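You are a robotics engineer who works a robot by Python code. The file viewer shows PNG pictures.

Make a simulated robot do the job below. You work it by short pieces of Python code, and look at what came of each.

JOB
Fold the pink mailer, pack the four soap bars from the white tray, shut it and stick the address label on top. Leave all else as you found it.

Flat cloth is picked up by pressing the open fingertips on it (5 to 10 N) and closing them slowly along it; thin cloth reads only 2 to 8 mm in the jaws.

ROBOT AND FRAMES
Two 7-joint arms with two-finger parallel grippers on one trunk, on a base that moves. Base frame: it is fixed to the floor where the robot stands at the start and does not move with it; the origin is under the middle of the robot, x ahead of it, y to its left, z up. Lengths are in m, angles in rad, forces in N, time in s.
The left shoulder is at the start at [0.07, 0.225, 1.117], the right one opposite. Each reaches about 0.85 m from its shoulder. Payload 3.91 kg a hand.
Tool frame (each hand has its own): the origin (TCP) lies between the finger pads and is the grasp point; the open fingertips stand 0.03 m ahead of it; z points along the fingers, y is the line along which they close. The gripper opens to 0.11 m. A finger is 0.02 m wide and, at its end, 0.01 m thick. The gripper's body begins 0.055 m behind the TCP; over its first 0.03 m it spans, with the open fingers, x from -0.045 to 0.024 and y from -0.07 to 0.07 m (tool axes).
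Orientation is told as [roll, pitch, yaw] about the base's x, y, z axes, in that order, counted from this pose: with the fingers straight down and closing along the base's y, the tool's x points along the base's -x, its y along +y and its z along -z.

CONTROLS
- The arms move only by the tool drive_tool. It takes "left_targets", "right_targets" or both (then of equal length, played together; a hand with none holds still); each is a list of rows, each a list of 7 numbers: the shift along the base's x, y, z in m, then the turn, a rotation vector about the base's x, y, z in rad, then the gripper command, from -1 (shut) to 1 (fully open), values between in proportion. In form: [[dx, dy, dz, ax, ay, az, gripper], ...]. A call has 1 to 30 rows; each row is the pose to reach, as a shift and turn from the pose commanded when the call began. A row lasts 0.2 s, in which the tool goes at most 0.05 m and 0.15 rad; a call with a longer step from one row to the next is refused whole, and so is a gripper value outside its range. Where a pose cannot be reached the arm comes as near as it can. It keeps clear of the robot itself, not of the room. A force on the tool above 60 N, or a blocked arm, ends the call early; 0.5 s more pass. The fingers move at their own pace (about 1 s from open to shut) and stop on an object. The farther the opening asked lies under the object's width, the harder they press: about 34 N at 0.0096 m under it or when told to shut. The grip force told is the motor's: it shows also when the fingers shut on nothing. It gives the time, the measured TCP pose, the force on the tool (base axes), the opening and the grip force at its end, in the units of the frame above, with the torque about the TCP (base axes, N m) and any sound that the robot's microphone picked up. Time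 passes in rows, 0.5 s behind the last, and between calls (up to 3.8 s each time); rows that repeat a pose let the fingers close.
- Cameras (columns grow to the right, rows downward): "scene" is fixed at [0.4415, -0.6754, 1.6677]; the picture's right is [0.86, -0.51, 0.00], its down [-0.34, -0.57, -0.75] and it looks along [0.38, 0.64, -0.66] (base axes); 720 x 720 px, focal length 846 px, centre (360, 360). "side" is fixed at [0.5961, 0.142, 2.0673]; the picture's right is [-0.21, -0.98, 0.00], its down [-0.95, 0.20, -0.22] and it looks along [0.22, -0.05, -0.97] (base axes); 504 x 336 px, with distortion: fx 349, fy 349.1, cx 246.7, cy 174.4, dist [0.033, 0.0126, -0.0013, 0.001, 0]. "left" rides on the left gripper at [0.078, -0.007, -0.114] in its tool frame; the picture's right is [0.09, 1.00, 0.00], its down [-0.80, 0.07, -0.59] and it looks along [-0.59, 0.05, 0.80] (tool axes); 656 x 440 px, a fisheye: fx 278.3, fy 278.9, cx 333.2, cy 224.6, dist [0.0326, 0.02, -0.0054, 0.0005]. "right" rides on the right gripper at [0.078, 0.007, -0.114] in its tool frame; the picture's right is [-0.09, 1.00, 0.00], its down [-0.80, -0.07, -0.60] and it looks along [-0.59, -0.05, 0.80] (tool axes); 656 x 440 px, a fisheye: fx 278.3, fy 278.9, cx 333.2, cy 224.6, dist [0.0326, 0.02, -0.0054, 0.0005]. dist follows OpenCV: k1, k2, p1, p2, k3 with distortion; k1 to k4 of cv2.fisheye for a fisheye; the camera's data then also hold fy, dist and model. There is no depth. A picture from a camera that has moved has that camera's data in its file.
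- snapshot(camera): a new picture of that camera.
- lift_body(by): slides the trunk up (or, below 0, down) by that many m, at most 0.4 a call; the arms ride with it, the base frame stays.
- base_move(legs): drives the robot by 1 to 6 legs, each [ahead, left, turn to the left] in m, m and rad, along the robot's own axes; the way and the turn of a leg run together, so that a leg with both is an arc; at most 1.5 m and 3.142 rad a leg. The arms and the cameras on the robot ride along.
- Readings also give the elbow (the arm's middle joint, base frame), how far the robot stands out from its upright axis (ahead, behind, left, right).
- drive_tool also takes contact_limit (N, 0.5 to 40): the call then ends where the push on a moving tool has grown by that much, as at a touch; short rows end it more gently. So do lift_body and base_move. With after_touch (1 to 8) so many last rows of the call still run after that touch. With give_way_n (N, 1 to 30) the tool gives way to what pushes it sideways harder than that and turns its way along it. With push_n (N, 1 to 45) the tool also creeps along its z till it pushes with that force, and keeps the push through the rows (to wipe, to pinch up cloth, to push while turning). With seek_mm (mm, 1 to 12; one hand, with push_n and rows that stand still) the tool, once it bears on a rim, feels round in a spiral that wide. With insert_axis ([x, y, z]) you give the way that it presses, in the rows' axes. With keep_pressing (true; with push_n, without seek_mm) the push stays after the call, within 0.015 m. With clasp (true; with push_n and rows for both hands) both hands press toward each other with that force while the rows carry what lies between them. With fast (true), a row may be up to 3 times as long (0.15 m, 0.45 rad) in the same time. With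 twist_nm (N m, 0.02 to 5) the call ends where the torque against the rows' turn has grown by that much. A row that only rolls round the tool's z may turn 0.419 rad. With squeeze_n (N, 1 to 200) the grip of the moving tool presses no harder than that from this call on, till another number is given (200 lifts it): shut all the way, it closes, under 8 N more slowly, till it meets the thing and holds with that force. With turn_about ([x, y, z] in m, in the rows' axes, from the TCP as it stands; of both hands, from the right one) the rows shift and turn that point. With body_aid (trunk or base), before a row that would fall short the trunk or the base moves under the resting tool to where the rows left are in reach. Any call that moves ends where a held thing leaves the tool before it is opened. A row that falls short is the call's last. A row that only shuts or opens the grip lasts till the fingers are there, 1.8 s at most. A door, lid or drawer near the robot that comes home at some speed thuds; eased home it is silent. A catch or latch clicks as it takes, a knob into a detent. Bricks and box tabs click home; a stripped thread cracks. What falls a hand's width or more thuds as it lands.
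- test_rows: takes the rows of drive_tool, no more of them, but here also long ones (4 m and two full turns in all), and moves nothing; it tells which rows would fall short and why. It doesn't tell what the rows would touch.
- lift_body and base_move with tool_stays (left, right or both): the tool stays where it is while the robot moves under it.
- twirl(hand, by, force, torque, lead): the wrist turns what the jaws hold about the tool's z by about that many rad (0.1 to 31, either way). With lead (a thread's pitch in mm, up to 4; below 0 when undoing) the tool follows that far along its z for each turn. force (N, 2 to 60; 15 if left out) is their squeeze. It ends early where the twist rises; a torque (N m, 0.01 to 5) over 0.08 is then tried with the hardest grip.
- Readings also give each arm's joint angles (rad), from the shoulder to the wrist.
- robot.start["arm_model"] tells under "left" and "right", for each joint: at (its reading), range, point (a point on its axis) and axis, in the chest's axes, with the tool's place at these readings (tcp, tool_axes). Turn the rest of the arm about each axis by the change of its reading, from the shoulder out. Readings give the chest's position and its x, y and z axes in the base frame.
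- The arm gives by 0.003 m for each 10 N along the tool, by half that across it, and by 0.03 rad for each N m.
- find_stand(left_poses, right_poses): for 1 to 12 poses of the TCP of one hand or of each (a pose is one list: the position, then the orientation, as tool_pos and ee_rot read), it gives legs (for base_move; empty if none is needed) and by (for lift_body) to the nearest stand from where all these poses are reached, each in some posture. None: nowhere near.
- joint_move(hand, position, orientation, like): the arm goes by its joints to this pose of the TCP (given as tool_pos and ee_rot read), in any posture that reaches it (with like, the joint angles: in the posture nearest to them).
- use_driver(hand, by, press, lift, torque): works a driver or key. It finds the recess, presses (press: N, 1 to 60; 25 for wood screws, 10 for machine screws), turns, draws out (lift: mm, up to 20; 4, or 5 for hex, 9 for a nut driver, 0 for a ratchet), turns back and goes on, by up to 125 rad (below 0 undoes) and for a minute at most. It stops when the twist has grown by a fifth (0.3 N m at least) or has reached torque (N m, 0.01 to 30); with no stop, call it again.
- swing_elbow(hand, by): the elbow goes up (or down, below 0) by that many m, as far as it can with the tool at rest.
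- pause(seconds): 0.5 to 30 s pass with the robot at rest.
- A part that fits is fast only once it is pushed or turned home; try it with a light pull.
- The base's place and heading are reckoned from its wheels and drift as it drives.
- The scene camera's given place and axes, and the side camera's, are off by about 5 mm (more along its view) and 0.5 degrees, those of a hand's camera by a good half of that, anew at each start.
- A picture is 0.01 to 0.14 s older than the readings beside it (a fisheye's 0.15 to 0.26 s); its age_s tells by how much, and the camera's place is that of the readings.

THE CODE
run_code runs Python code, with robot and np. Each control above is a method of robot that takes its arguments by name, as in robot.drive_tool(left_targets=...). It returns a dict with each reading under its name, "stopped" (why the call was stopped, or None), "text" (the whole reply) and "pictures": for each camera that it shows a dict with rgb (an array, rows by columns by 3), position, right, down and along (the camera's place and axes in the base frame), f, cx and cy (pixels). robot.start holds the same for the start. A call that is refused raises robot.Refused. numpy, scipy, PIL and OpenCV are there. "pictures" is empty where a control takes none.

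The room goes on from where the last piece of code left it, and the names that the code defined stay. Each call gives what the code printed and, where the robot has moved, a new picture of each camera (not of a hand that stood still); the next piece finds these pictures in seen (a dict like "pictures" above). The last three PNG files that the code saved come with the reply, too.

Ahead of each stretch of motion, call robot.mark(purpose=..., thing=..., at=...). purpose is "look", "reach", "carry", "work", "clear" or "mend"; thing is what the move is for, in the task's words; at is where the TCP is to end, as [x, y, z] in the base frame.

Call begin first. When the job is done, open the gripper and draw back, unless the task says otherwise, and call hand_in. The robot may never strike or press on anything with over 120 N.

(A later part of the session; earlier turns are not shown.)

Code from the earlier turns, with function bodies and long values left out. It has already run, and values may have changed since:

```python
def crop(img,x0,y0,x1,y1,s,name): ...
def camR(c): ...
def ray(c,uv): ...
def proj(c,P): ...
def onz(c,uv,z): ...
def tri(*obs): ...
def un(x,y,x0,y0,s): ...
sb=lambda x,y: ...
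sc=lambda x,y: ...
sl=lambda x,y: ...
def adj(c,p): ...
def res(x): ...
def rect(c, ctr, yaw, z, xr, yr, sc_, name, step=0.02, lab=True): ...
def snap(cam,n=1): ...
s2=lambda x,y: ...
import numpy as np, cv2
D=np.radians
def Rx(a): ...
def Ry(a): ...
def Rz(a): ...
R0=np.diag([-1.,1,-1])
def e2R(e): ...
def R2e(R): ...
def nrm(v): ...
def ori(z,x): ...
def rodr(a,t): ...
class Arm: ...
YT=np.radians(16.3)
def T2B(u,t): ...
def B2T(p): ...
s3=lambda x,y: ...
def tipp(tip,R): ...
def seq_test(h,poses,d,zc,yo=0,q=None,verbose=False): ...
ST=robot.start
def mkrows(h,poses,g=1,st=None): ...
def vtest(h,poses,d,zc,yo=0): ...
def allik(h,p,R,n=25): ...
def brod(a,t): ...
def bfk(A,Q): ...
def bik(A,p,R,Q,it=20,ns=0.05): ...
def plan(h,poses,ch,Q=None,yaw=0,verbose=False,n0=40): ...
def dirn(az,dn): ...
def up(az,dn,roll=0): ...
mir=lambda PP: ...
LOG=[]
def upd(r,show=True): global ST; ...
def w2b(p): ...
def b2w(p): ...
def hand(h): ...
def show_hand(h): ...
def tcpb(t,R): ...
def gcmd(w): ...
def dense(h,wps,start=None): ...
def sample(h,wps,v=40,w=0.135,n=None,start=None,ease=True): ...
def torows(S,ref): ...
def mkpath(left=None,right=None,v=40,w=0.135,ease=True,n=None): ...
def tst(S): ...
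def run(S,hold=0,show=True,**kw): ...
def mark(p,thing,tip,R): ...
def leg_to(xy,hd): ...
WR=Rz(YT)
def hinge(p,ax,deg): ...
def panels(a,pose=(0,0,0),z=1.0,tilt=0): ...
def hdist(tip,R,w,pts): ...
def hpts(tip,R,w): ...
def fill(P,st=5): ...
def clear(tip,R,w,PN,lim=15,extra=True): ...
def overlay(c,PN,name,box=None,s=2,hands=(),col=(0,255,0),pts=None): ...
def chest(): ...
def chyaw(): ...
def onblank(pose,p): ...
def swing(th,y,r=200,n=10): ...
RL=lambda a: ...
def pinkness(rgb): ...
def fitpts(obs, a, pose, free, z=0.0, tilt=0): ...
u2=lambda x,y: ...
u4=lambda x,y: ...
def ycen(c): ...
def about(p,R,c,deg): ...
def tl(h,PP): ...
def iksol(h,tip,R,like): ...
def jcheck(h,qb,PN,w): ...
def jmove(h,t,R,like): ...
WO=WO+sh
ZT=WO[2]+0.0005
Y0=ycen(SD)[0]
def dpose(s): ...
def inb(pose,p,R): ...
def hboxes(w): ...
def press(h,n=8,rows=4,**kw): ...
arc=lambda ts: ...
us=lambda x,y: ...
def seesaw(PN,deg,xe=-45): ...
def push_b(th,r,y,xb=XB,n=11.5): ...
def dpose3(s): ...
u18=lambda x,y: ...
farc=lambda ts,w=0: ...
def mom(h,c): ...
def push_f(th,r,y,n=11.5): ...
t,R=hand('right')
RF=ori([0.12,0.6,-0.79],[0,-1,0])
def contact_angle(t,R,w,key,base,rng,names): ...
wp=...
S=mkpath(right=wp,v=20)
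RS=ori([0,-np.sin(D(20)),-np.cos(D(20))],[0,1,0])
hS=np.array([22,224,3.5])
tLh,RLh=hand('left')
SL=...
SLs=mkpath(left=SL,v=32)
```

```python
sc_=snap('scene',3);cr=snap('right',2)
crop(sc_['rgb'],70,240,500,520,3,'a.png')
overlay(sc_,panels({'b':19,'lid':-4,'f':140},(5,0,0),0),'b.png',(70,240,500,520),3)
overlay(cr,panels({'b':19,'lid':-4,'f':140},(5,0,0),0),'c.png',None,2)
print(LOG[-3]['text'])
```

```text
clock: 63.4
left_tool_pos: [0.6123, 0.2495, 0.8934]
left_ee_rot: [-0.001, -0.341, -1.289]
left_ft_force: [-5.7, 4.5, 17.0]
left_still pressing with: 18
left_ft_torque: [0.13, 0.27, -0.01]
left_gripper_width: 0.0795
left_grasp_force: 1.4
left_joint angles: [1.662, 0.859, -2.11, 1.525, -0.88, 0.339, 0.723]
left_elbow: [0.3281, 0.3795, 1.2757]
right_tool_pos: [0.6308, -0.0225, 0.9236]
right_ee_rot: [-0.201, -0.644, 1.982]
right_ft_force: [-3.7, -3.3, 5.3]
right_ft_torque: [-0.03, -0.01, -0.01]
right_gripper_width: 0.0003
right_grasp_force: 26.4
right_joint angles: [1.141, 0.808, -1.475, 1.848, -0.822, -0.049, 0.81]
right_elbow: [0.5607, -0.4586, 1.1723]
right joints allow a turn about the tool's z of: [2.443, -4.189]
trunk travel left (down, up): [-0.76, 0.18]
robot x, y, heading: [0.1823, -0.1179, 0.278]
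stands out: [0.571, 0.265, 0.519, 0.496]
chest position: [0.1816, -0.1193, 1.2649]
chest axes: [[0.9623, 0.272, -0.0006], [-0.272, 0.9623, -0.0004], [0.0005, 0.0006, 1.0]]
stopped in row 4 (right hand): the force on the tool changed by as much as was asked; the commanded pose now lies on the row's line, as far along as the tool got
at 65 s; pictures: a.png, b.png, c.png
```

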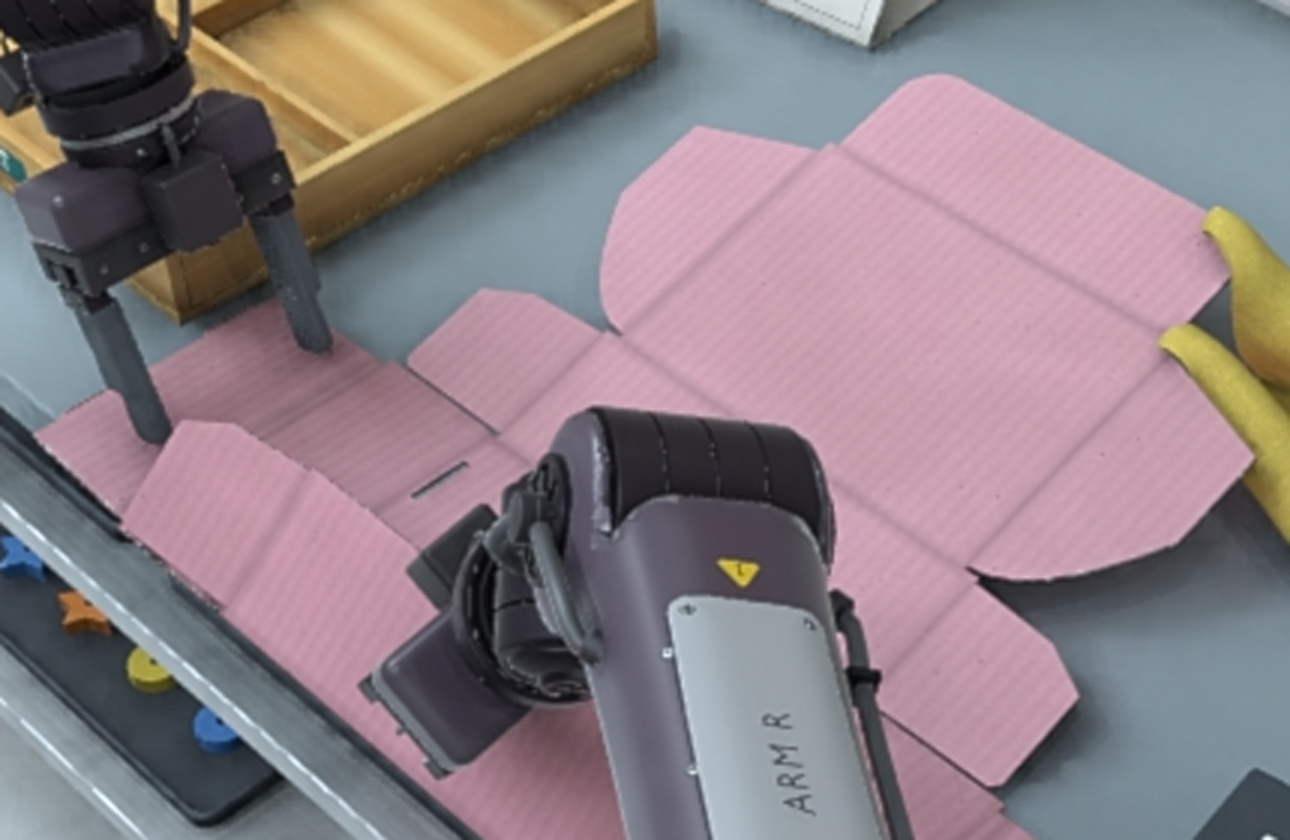

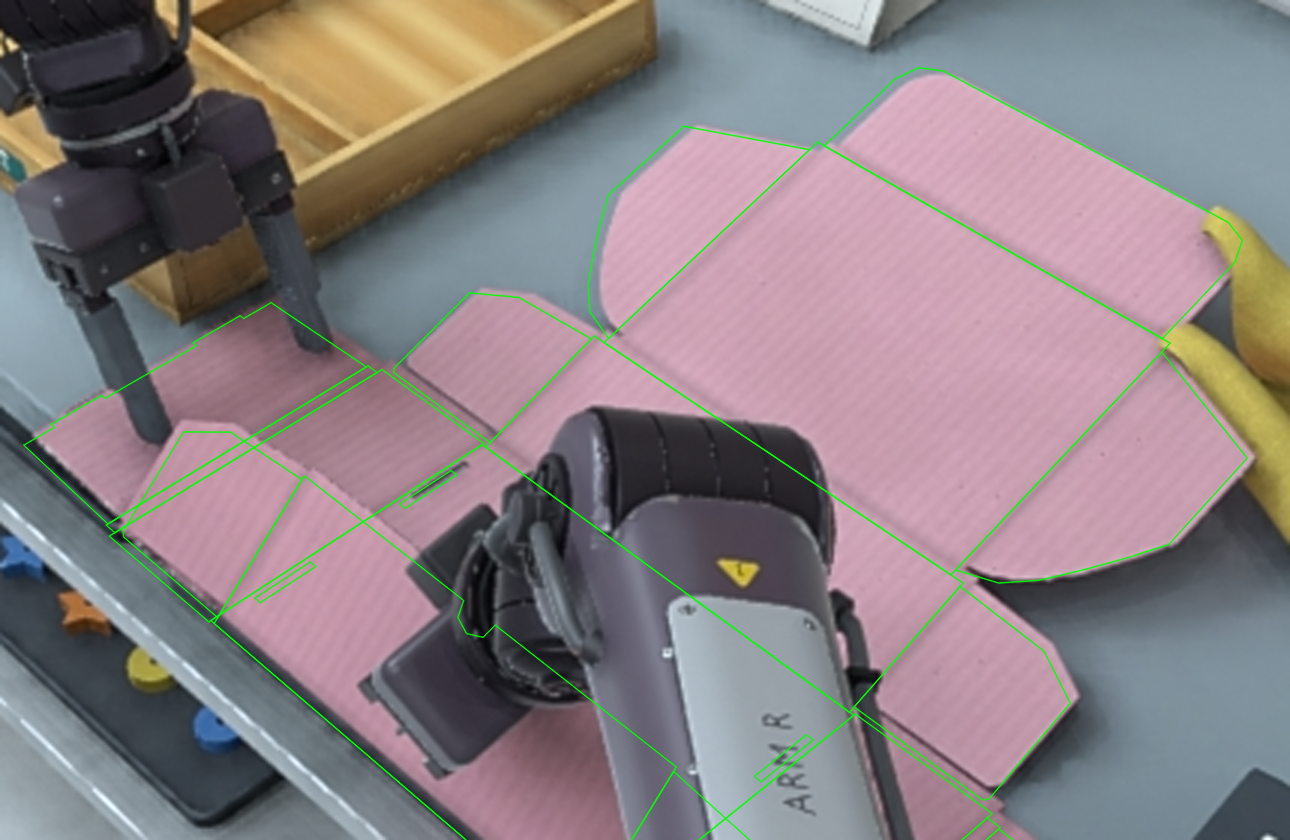

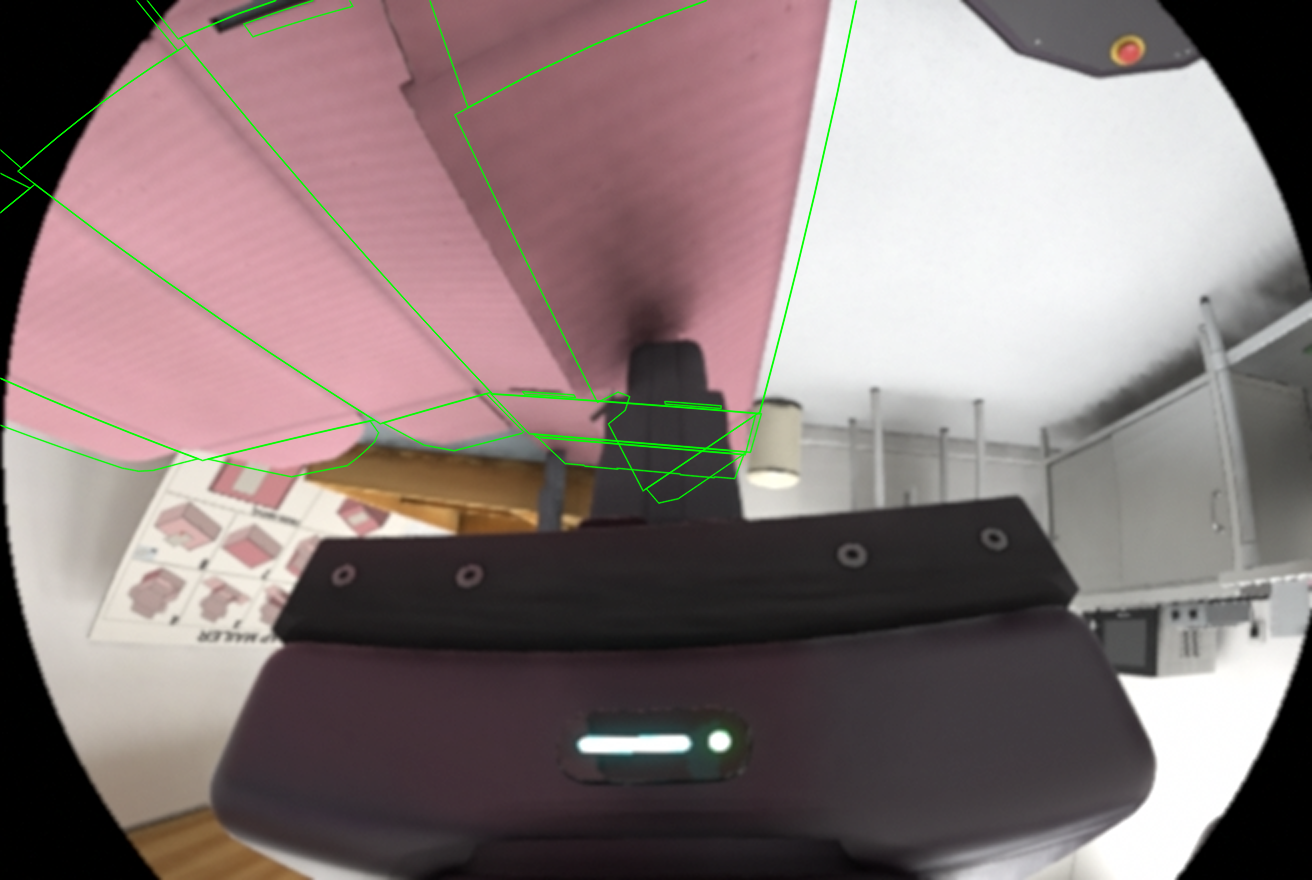

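```python
u3=lambda x,y:un(x,y,70,240,3)
A_,P_,_,_=fitpts([(sc_,'slotL0','c',u3(440,480)),(sc_,'floor',2,u3(497,434)),(sc_,'iL',1,u3(36,433)),(sc_,'efL',3,u3(181,421)),(sc_,'front',2,u3(310,467)),(sc_,'ebR',2,u3(1003,785)),(sc_,'lid',0,u3(972,571)),(sc_,'wR',6,u3(1253,457)),(sc_,'wL',6,u3(698,127))],{'b':19,'lid':-4,'f':140},(5,0,0),['X','Y','yaw','f','b','lid'],0.5)
dx=np.array([P_[0]-1,0,0])
wp=[(push_f(120,54,-15,16)+dx,RF,0),(push_f(95,56,-15,13)+dx,RF,0),((-100,-18,62),RF,0),((-112,-35,85),RF,0),((-95,-75,118),RF,0)]
mark('clear','pink mailer front wall',wp[-1][0],RF)
S=mkpath(right=wp,v=24);tst(S);run(S)
cr=snap('right',2);sc_=snap('scene',2)
overlay(cr,panels({'b':19,'lid':-4,'f':70},P_,0),'c.png',None,2);overlay(sc_,panels({'b':19,'lid':-4,'f':70},P_,0),'b.png',(50,240,480,640),2.6);
```

```text
{'X': 13.2, 'Y': -0.2, 'yaw': 0.3, 'f': 133.9, 'b': 12.5, 'lid': 2.7} res [ 0.2 -0.2 -1.   0.3  0.1  1.3  2.1 -0.3 -1.3 -1.5  0.1  0.  -1.9  0.5  2.  -0.5 -0.5  0.4]
right 8 rows / 1 : every row is in reach
t 68.0 stopped: None
   left_still pressing with : 18
   right joints allow a turn about the tool's z of : [2.094, -4.014]
   left tip [ 21.4 225.    4.8] z [-0.   -0.33 -0.94] x [ 0.    0.94 -0.33] F [-4.3  5.  17.2] T [0.14 0.13 0.17] w 0.0795 gf 1.1 q [ 1.66  0.86 -2.11  1.53 -0.88  0.34  0.73]
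   right tip [-95.1 -75.9 117.5] z [ 0.12  0.6  -0.79] x [ 0.09 -0.8  -0.59] F [-0.  -0.1  1.6] T [-0.   -0.01 -0.01] w 0.0003 gf 26.2 q [ 1.2   1.13 -1.34  2.21 -0.96  0.04  0.96]
at 68 s; pictures: scene, right, side, c.png, b.png
```

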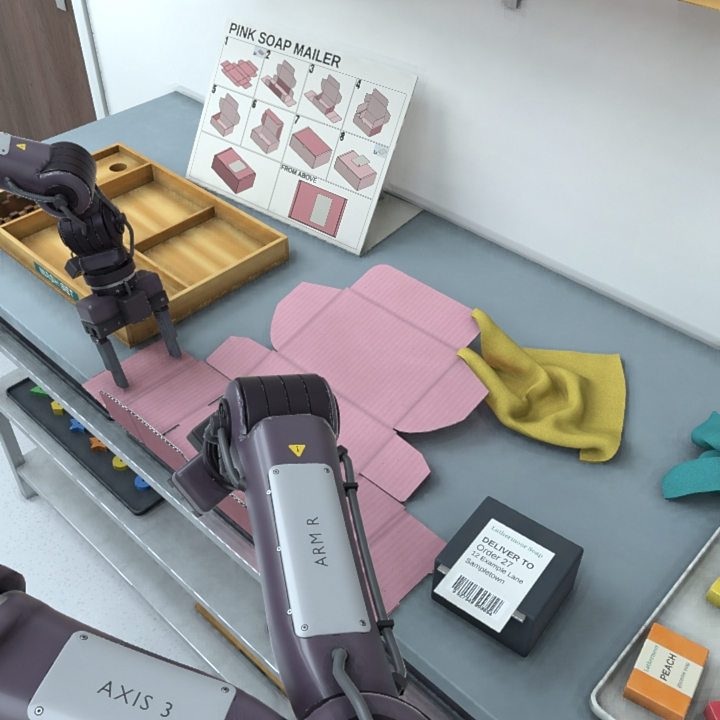

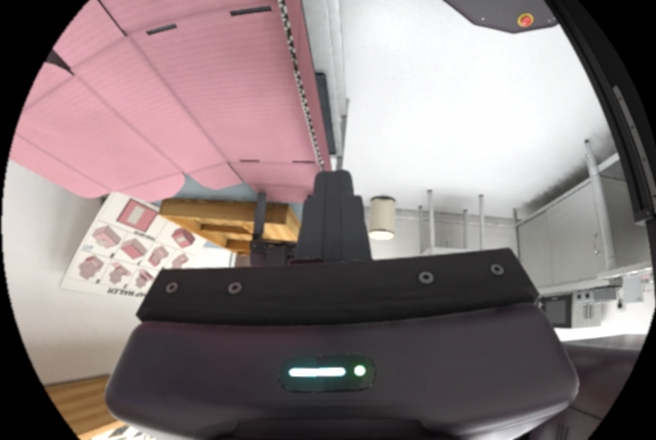

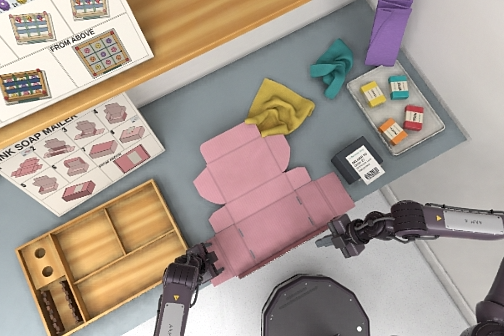

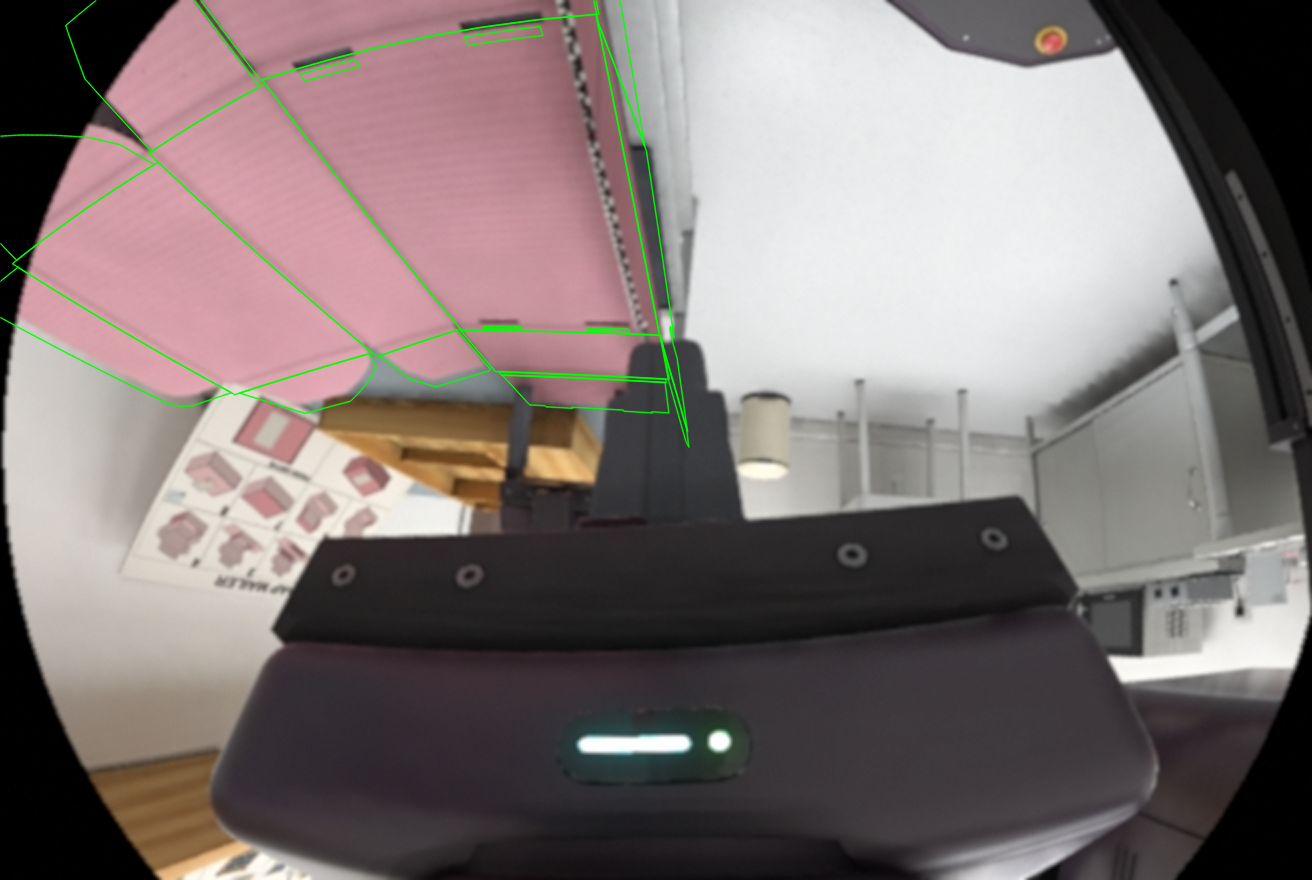

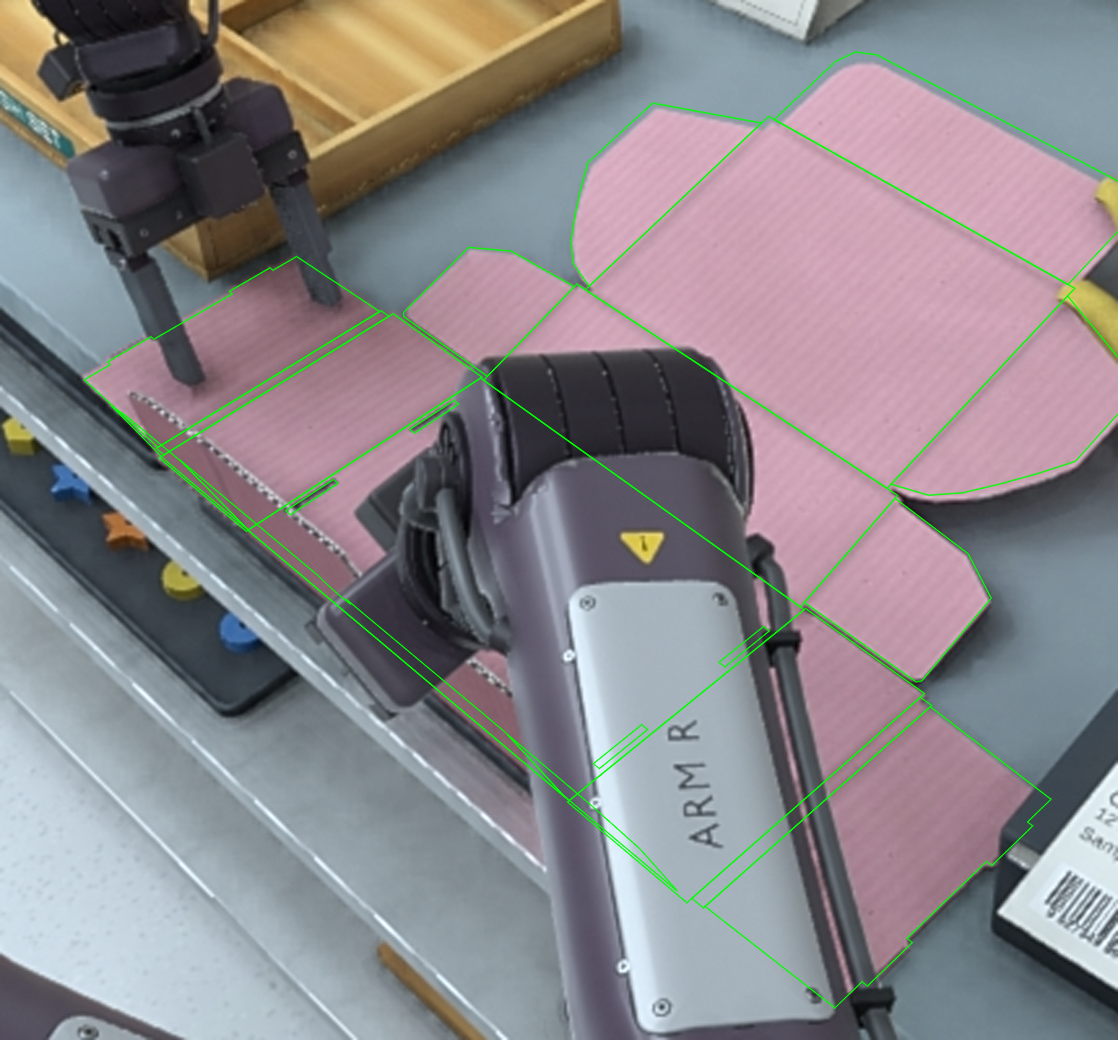

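```python
u26=lambda x,y:un(x,y,50,240,2.6)
fitpts([(sc_,'efL',3,u26(131,394))],{'f':90},P_,['f']);fitpts([(cr,'front',(7,8),u2(590,130)),(cr,'front',(7,8),u2(615,230))],{'f':90},P_,['f'])
sd=snap('side',3)
PN=panels({'b':16,'lid':-1,'f':92},P_,0)
overlay(sd,PN,'b.png',(180,160,380,310),6)
rect(sd,WO[:2],YT,ZT+0.012,(0.2,0.6),(-0.45,0.0),2200,'a.png');print(ycen(sd)[0]-Y0)
crop(sc_['rgb'],440,290,650,480,5,'c.png')
```

```text
{'f': 81.2} res [-1.  -1.4]
{'f': 80.1} res [ 0.1 -0.1]
[-46.4  70.9   0. ]
at 68 s; pictures: b.png, a.png, c.png
```

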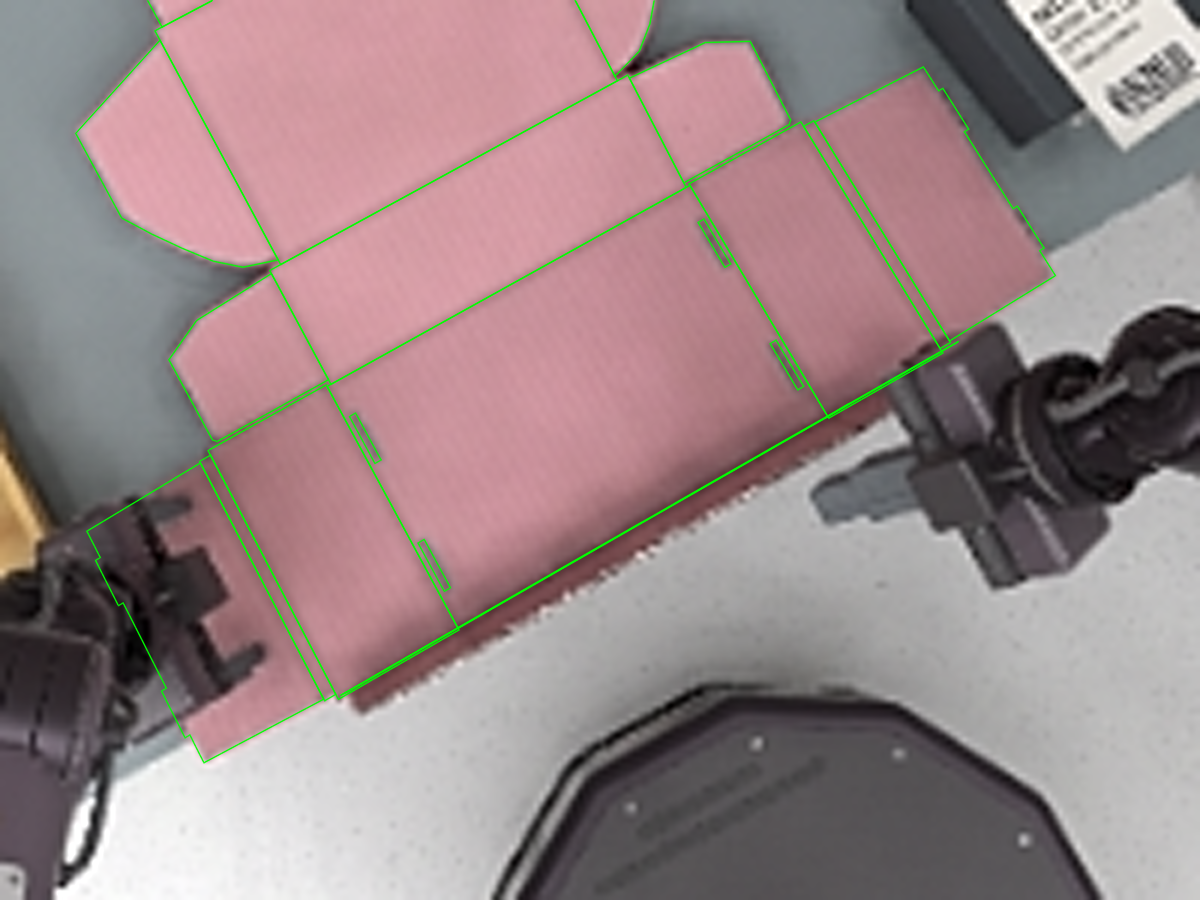

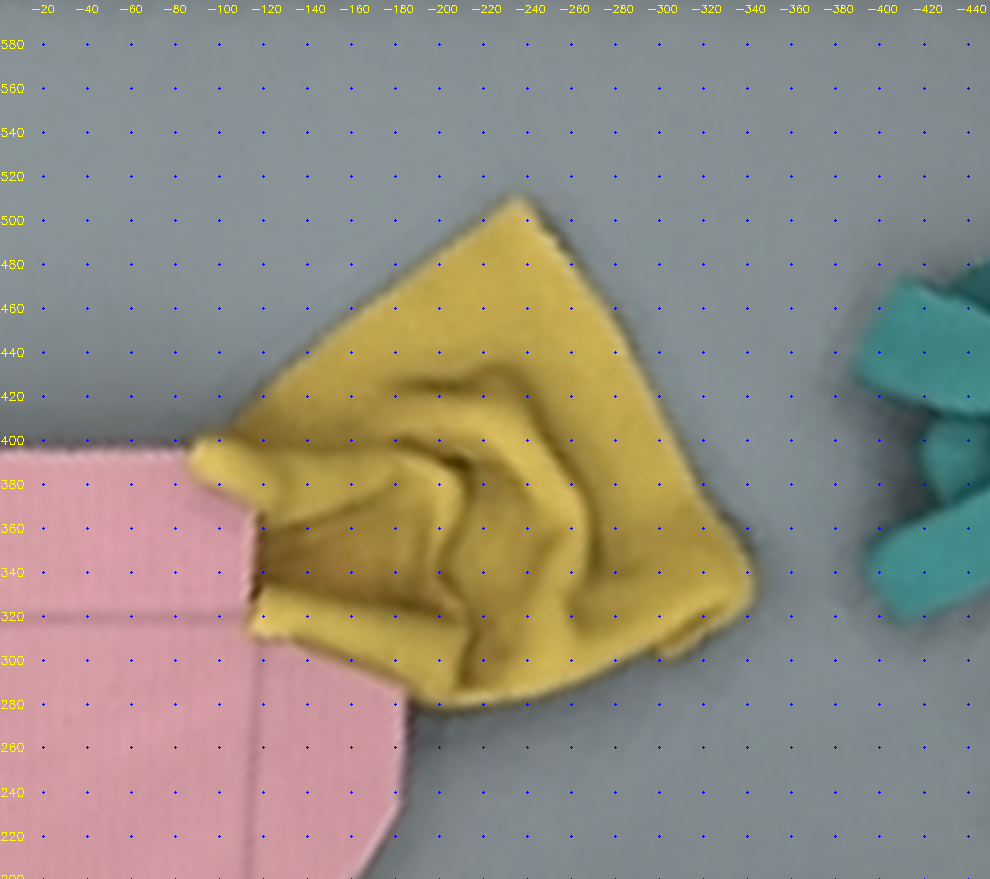

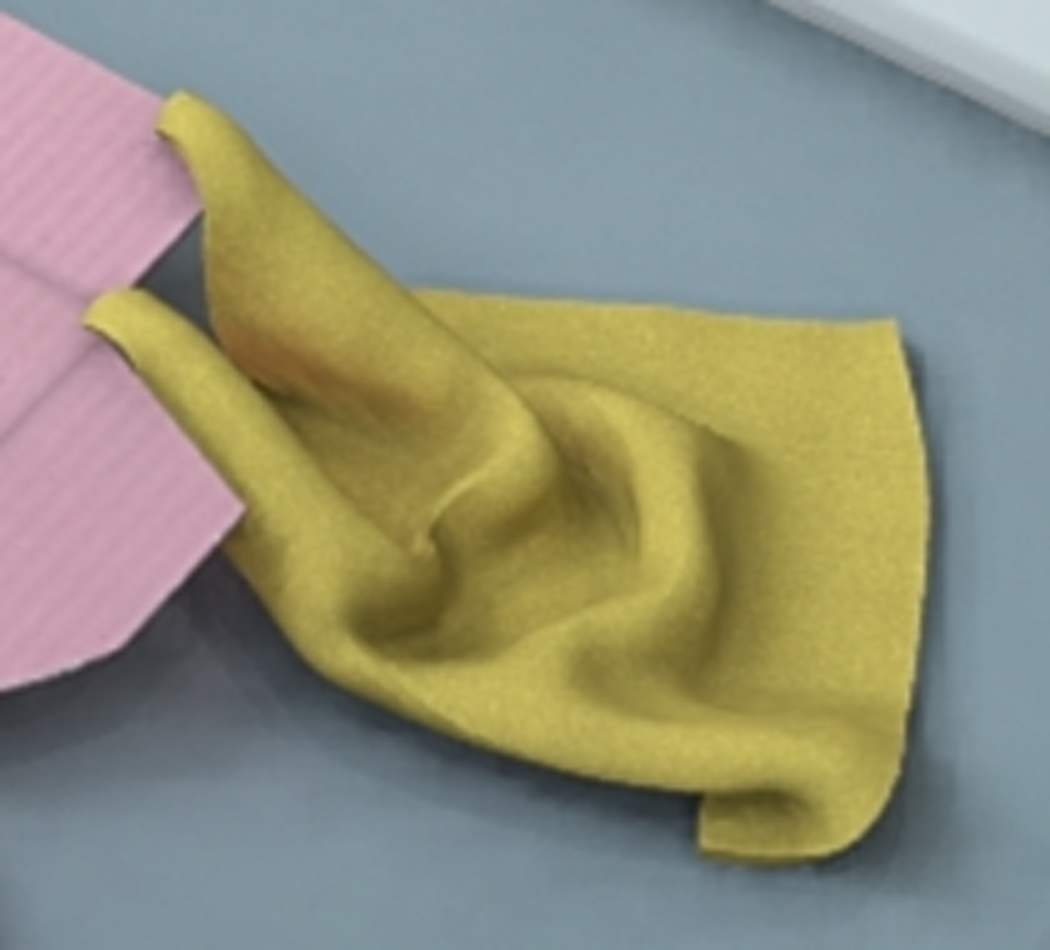

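```python
def side_path(xb,s=1):
    # left side (s=1): tool centre positions, opening 46, camera on top
    out=[]
    def add(n,yf,z,x,az,dn,w=46):   # yf: y of the inner finger's middle
        R=up(-az,dn);c=np.array([xb+x,yf,z],float)+R[:,1]*(-(w/2+5))*np.sign(-R[1,1]);out.append((n,c,R,w))
    add('under',185,-24,-52,12,28);add('l20',190,8,-52,12,28);add('l45',185,45,-50,14,30);add('l70',160,85,-40,14,42);add('l90',130,118,-15,10,62);add('r45',100,112,0,5,70);add('r90',72,86,0,0,72);add('dn',74,25,0,0,72)
    out.append(('lock',np.array([xb,116.,12]),up(0,72),8))
    return out
def ears(xb):
    return [('eb0',(xb+108,178,42),up(-80,42)),('eb1',(xb+45,160,42),up(-70,48)),('eb2',(xb+22,118,42),up(-60,52)),('eb3',(xb+32,74,45),up(-60,55)),('via',(xb-20,190,100),up(-55,52)),('ef0',(xb-105,178,42),up(-50,50)),('ef1',(xb-45,160,42),up(-60,50)),('ef2',(xb-22,118,42),up(-70,52)),('ef3',(xb-32,74,45),up(-75,55)),('via2',(xb-60,190,95),up(-40,45)),('via3',(xb-110,215,20),up(-15,30))]
def pb(th,r,y,xb=13,n=11.5): return np.array([xb+76+r*np.cos(D(th))+n*np.sin(D(th)),y,0.5+r*np.sin(D(th))-n*np.cos(D(th))])
CL=[('c0',(412,-222,4),up(22,36)),('c1',(462,-335,10),up(-3,34))]
LID=[('w0',(225,-190,22),up(55,30)),('w1',(240,-148,20),up(55,28)),('b50',pb(50,125,-115),up(70,22)),('b90',pb(90,100,-108),up(85,18)),('b140',pb(140,92,-108),up(88,18))]
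LW=ears(0)+[p[:3] for p in side_path(0)]
SOAP=[('s1',(125,-485,10),up(0,80)),('s2',(250,-585,10),up(-10,65)),('box',(30,-50,10),up(0,75)),('box2',(-30,60,10),up(0,80))]
for ch in[(-.395,-.02,.40),(-.395,-.02,.33),(-.395,-.13,.40),(-.395,-.13,.33),(-.395,-.13,.47),(-.44,-.1,.42)]:
    print(ch,'\n  cloth',plan('right',CL,ch)[:2],'lid',plan('right',LID,ch)[:2],'\n  L',plan('left',LW,ch)[:2],'\n  R',plan('right',mir(LW),ch)[:2],'\n  soap',plan('right',SOAP,ch)[:2],'hold',plan('left',[('h',hS,RS)],ch)[:2])
```

```text
(-0.395, -0.02, 0.4) 
  cloth ([('c1', 14)], np.float64(0.18)) lid ([], np.float64(0.65)) 
  L ([('ef0', 8), ('via2', 23), ('via3', 34), ('l70', 35), ('l90', 23)], np.float64(0.02)) 
  R ([('ef0', 16), ('via2', 69), ('via3', 28), ('l70', 32), ('l90', 33)], np.float64(0.02)) 
  soap ([], np.float64(0.17)) hold ([], np.float64(0.38))
(-0.395, -0.02, 0.33) 
  cloth ([], np.float64(0.48)) lid ([], np.float64(0.58)) 
  L ([('ef0', 36), ('ef1', 16), ('via2', 73), ('via3', 58), ('under', 74), ('l20', 55), ('l45', 53), ('l70', 75), ('l90', 58)], np.float64(0.02)) 
  R ([('ef0', 47), ('ef1', 23), ('via2', 112), ('via3', 65), ('under', 29), ('l20', 20), ('l45', 41), ('l70', 82), ('l90', 46)], np.float64(0.02)) 
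  soap ([], np.float64(0.2)) hold ([], np.float64(0.36))
(-0.395, -0.13, 0.4) 
  cloth ([('c1', 8)], np.float64(0.02)) lid ([], np.float64(0.69)) 
  L ([('l90', 12)], np.float64(0.02)) 
  R ([('via2', 18), ('via3', 85), ('under', 98), ('l20', 87), ('l45', 73), ('l70', 68)], np.float64(0.02)) 
  soap ([], np.float64(0.02)) hold ([], np.float64(0.31))
(-0.395, -0.13, 0.33) 
  cloth ([], np.float64(0.56)) lid ([], np.float64(0.56)) 
  L ([('via3', 3), ('l70', 31), ('l90', 37)], np.float64(0.02)) 
  R ([('ef0', 46), ('ef1', 17), ('via2', 55), ('via3', 301), ('under', 80), ('l20', 72), ('l45', 72), ('l70', 66), ('l90', 18), ('r45', 44), ('r90', 39), ('dn', 20)], np.float64(0.02)) 
  soap ([], np.float64(0.02)) hold ([], np.float64(0.52))
(-0.395, -0.13, 0.47) 
  cloth ([('c0', 10), ('c1', 36)], np.float64(0.02)) lid ([], np.float64(0.67)) 
  L ([], np.float64(0.08)) 
  R ([], np.float64(0.03)) 
  soap ([], np.float64(0.02)) hold ([], np.float64(0.45))
(-0.44, -0.1, 0.42) 
  cloth ([('c0', 24), ('c1', 55)], np.float64(0.05)) lid ([], np.float64(0.76)) 
  L ([], np.float64(0.05)) 
  R ([], np.float64(0.04)) 
  soap ([], np.float64(0.1)) hold ([], np.float64(0.35))
at 68 s; pictures: none, as the robot has not moved
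```

```python
mark('mend','yellow cloth',(412,-222,4),up(22,36))
print(b2w(np.r_[ST['robot x, y, heading'][:2],0]))
r=upd(robot.base_move(legs=[[0.115,-0.01,0.0]],tool_stays='left'));print(chest(),chyaw(),r['trunk travel left (down, up)'])
wp=[((150,-200,170),up(50,45,40),30),((330,-255,85),up(25,36),70),((405,-225,25),up(22,36),72)]
tl('right',[('x',)+w[:2] for w in wp]+CL)
print(plan('right',[('x',)+w[:2] for w in wp]+CL,chest(),ST['right_joint angles'],chyaw(),verbose=True)[:2])
sc_=snap('scene',2);overlay(sc_,panels({'b':16,'lid':-1,'f':81},P_,0),'a.png',(50,200,680,640),2,hands=('left','right'));
```

```text
[-494.3911    3.2178 -862.35  ]
t 71.0 stopped: None
   left_still pressing with : 18
   left tip [ 22.6 222.8   3.4] z [-0.   -0.33 -0.94] x [ 0.    0.94 -0.33] F [-7.5  4.5 21.1] T [0.09 0.12 0.12] w 0.0789 gf 0.2 q [ 1.71  1.19 -2.17  1.97 -0.89  0.13  0.74]
   right tip [ 25.1 -86.  118.2] z [ 0.12  0.6  -0.79] x [ 0.09 -0.8  -0.59] F [0.1 0.4 0.2] T [ 0.02 -0.02 -0.03] w 0.0003 gf 26.4 q [ 1.24  1.13 -1.38  2.21 -0.94  0.04  0.96]
[-0.3758 -0.0084  0.4022] -0.009488668075075701 [-0.76, 0.18]
every row is in reach
x 0 [ 1.31  1.32 -1.36  2.01 -0.79  0.08 -1.06] elbow [-0.22 -0.52  0.38]
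x 0 [ 1.15  0.95 -1.43  1.42 -0.38 -0.1  -1.75] elbow [-0.14 -0.47  0.33]
x 0 [ 1.12  0.59 -1.45  0.91 -0.3  -0.02 -1.81] elbow [-0.08 -0.38  0.29]
c0 0 [ 1.11  0.51 -1.47  0.79 -0.27  0.03 -1.82] elbow [-0.07 -0.36  0.28]
c1 0 [ 1.13  0.31 -1.4   0.31 -0.2  -0.07 -1.7 ] elbow [-0.05 -0.31  0.28]
([], np.float64(0.28))
at 71 s; pictures: scene, right, side, a.png
```

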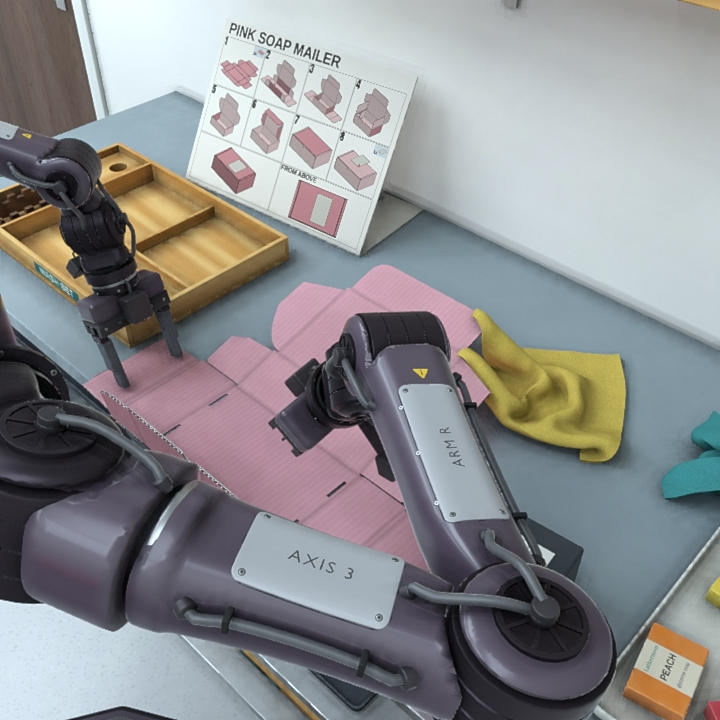

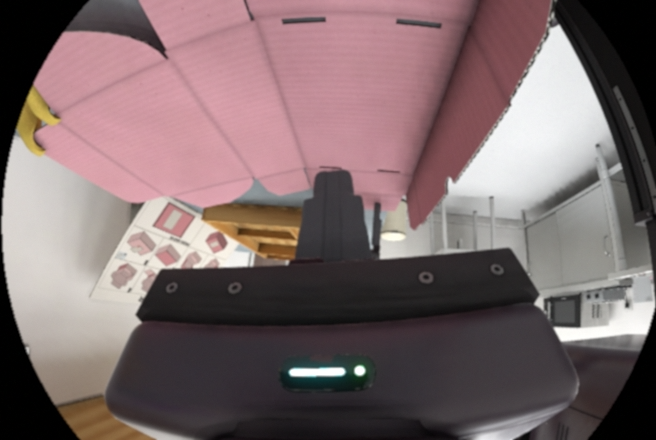

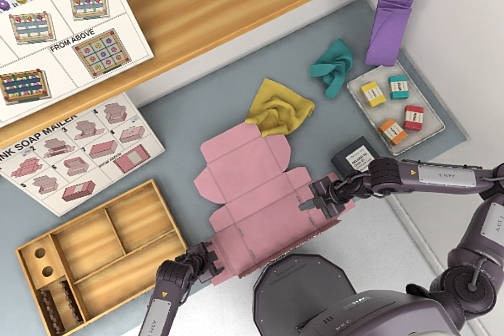

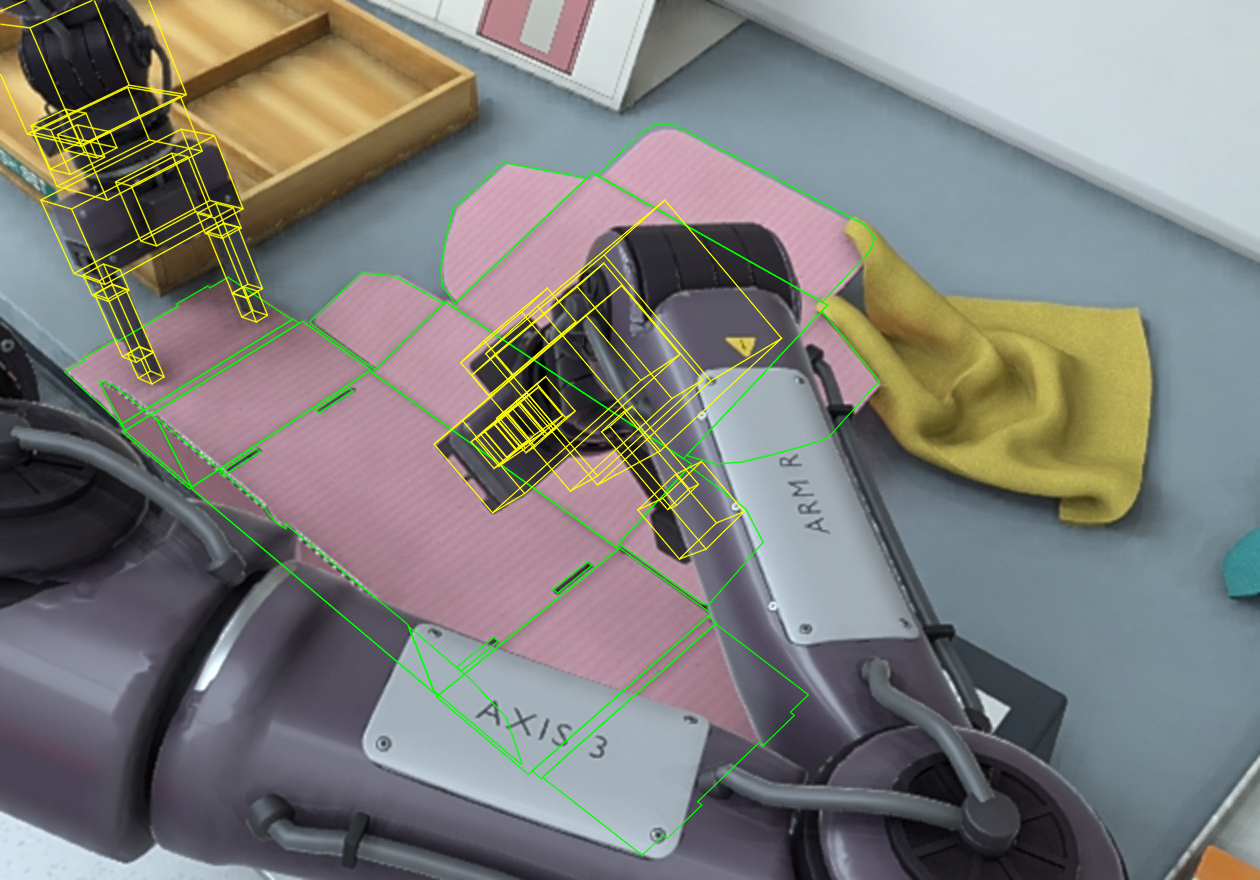

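```python
PN=panels({'b':17,'lid':-2,'f':81},P_,0)
wp=[((120,-170,160),up(65,48,105),15),((250,-245,135),up(38,40,35),50),((350,-250,75),up(24,36),70),((400,-226,30),up(22,36),72)]
S=mkpath(right=wp,v=45);tst(S);print([clear(t,R,w,PN,15) for t,R,w in S['right']])
run(S)
sc_=snap('scene',2);overlay(sc_,None,'a.png',(400,250,700,520),3.5,hands=('right',));
```

```text
right 21 rows / 1 : every row is in reach
[{}, {}, {}, {}, {}, {}, {}, {}, {}, {}, {}, {}, {}, {}, {}, {}, {}, {}, {}, {}, {}]
t 75.9 stopped: None
   left_still pressing with : 18
   right joints allow a turn about the tool's z of : [6.283, -1.92]
   left tip [ 22.6 222.8   3.5] z [-0.   -0.34 -0.94] x [ 0.    0.94 -0.34] F [-5.2  2.1 17.9] T [0.04 0.11 0.07] w 0.0789 gf 0.2 q [ 1.72  1.19 -2.16  1.98 -0.9   0.13  0.74]
   right tip [ 399.2 -225.6   28.9] z [ 0.75  0.31 -0.59] x [0.54 0.22 0.81] F [ 0.  -0.2  0.5] T [-0.01  0.   -0.04] w 0.075 gf 0.1 q [ 1.21  0.64 -1.62  1.01 -0.24 -0.03 -1.68]
at 76 s; pictures: scene, right, side, a.png
```

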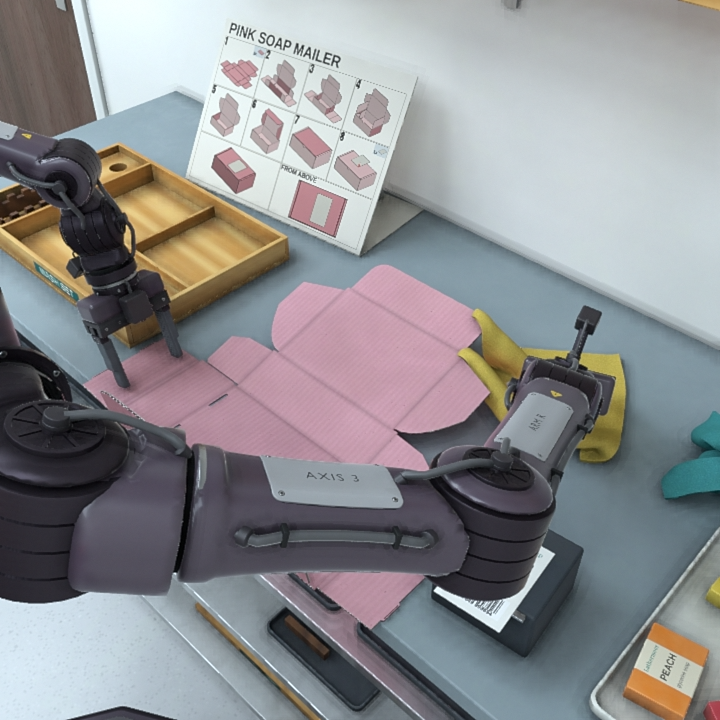

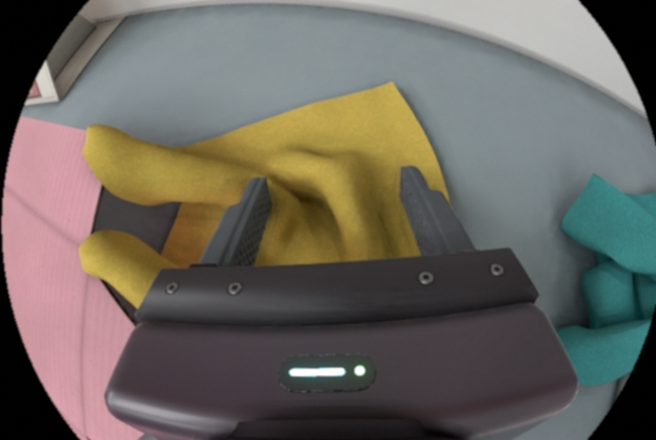

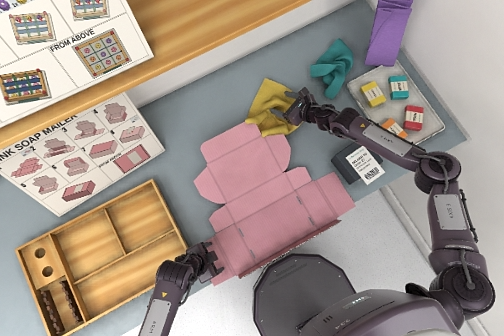

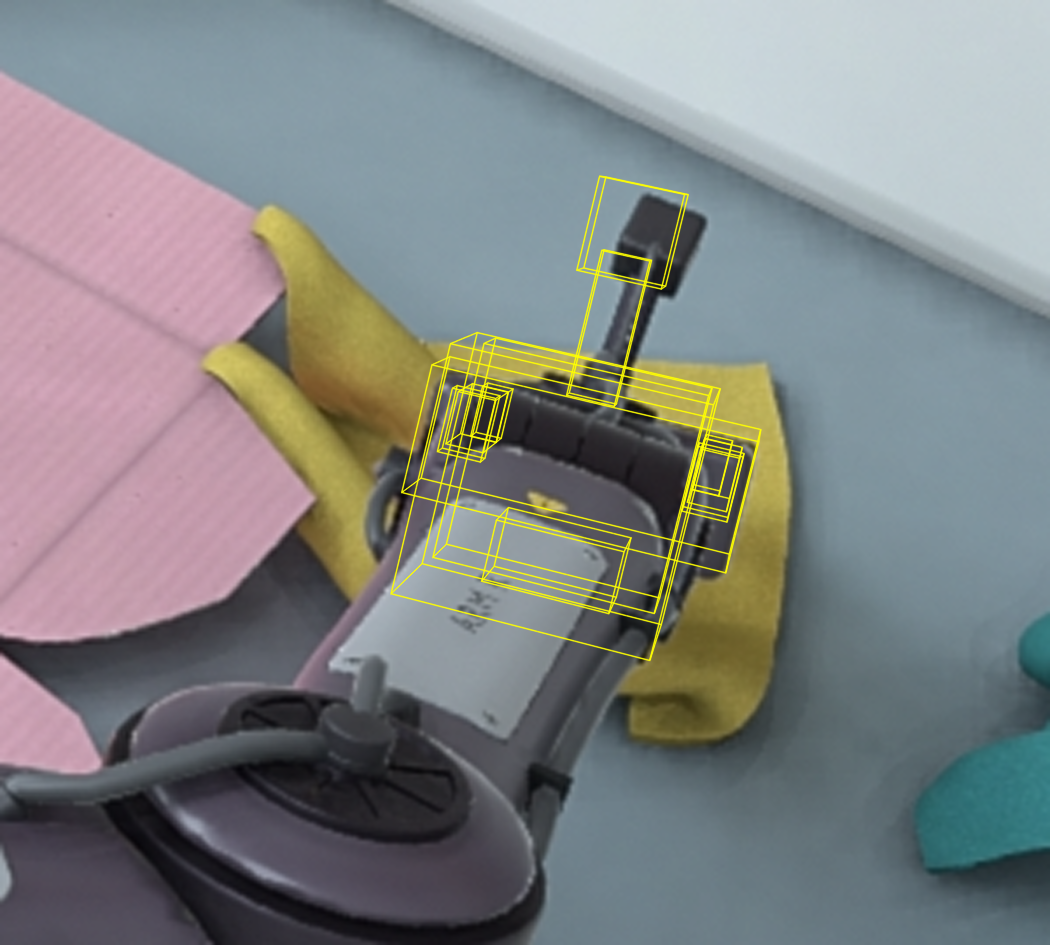

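```python
Rc=up(22,36)
run(mkpath(right=[((414,-226,8),Rc,72)],v=6,ease=False),contact_limit=4)
t,R=hand('right')
run({'right':[(t+[0,0,0.5],R,w) for w in(50,25,0,0)]})
t,R=hand('right')
mark('mend','yellow cloth',(460,-335,16),up(-3,35))
r=run(mkpath(right=[(t+[8,-15,10],up(19,36),0),(t+[28,-60,12],up(8,35.5),0)],v=12),contact_limit=8)
```

```text
t 77.6 stopped: stopped in row 5 (right hand): the force on the tool changed by as much as was asked; the commanded pose now lies on the row's line, as far along as the tool got
   left_still pressing with : 18
   right joints allow a turn about the tool's z of : [6.283, -1.92]
   stopped in row 5 (right hand) : the force on the tool changed by as much as was asked; the commanded pose now lies on the row's line, as far along as the tool got
   left tip [ 22.7 222.8   3.5] z [-0.   -0.34 -0.94] x [ 0.    0.94 -0.34] F [-5.1  2.5 17.1] T [0.06 0.11 0.15] w 0.0789 gf 0.4 q [ 1.72  1.19 -2.16  1.97 -0.89  0.13  0.74]
   right tip [ 410.4 -226.9   14.3] z [ 0.75  0.3  -0.58] x [0.54 0.21 0.81] F [ 0.2 -0.1  2.5] T [ 0.1   0.   -0.04] w 0.0721 gf 0.1 q [ 1.19  0.57 -1.62  0.89 -0.22  0.02 -1.68]
t 84.5 stopped: None
   left_mean force : [-5.01, 0.89, 17.27]
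   left_still pressing with : 18
   right_mean force : [-0.17, 0.51, 3.03]
   right joints allow a turn about the tool's z of : [6.283, -1.92]
   left tip [ 22.7 222.8   3.5] z [-0.   -0.34 -0.94] x [ 0.    0.94 -0.34] F [-4.8  2.4 16.3] T [0.07 0.12 0.13] w 0.0789 gf 0.5 q [ 1.72  1.19 -2.16  1.97 -0.89  0.13  0.74]
   right tip [ 410.2 -226.3   14.7] z [ 0.75  0.31 -0.59] x [0.55 0.21 0.81] F [-0.2  0.8  3.1] T [ 0.04 -0.05  0.03] w 0.0088 gf 13.3 q [ 1.19  0.57 -1.62  0.89 -0.23  0.02 -1.68]
t 87.5 stopped: None
   left_still pressing with : 18
   right joints allow a turn about the tool's z of : [6.283, -2.094]
   left tip [ 22.8 222.7   3.5] z [-0.   -0.34 -0.94] x [ 0.    0.94 -0.34] F [-4.   2.1 18. ] T [-0.    0.1   0.08] w 0.0789 gf 1.3 q [ 1.72  1.19 -2.16  1.98 -0.89  0.13  0.74]
   right tip [ 439.1 -284.8   26.1] z [ 0.8   0.11 -0.58] x [0.58 0.08 0.81] F [-0.5  1.8 -0.2] T [0.05 0.04 0.02] w 0.0085 gf 12.2 q [ 1.2   0.54 -1.58  0.78 -0.25 -0.11 -1.6 ]
at 88 s; pictures: scene, right, side
```

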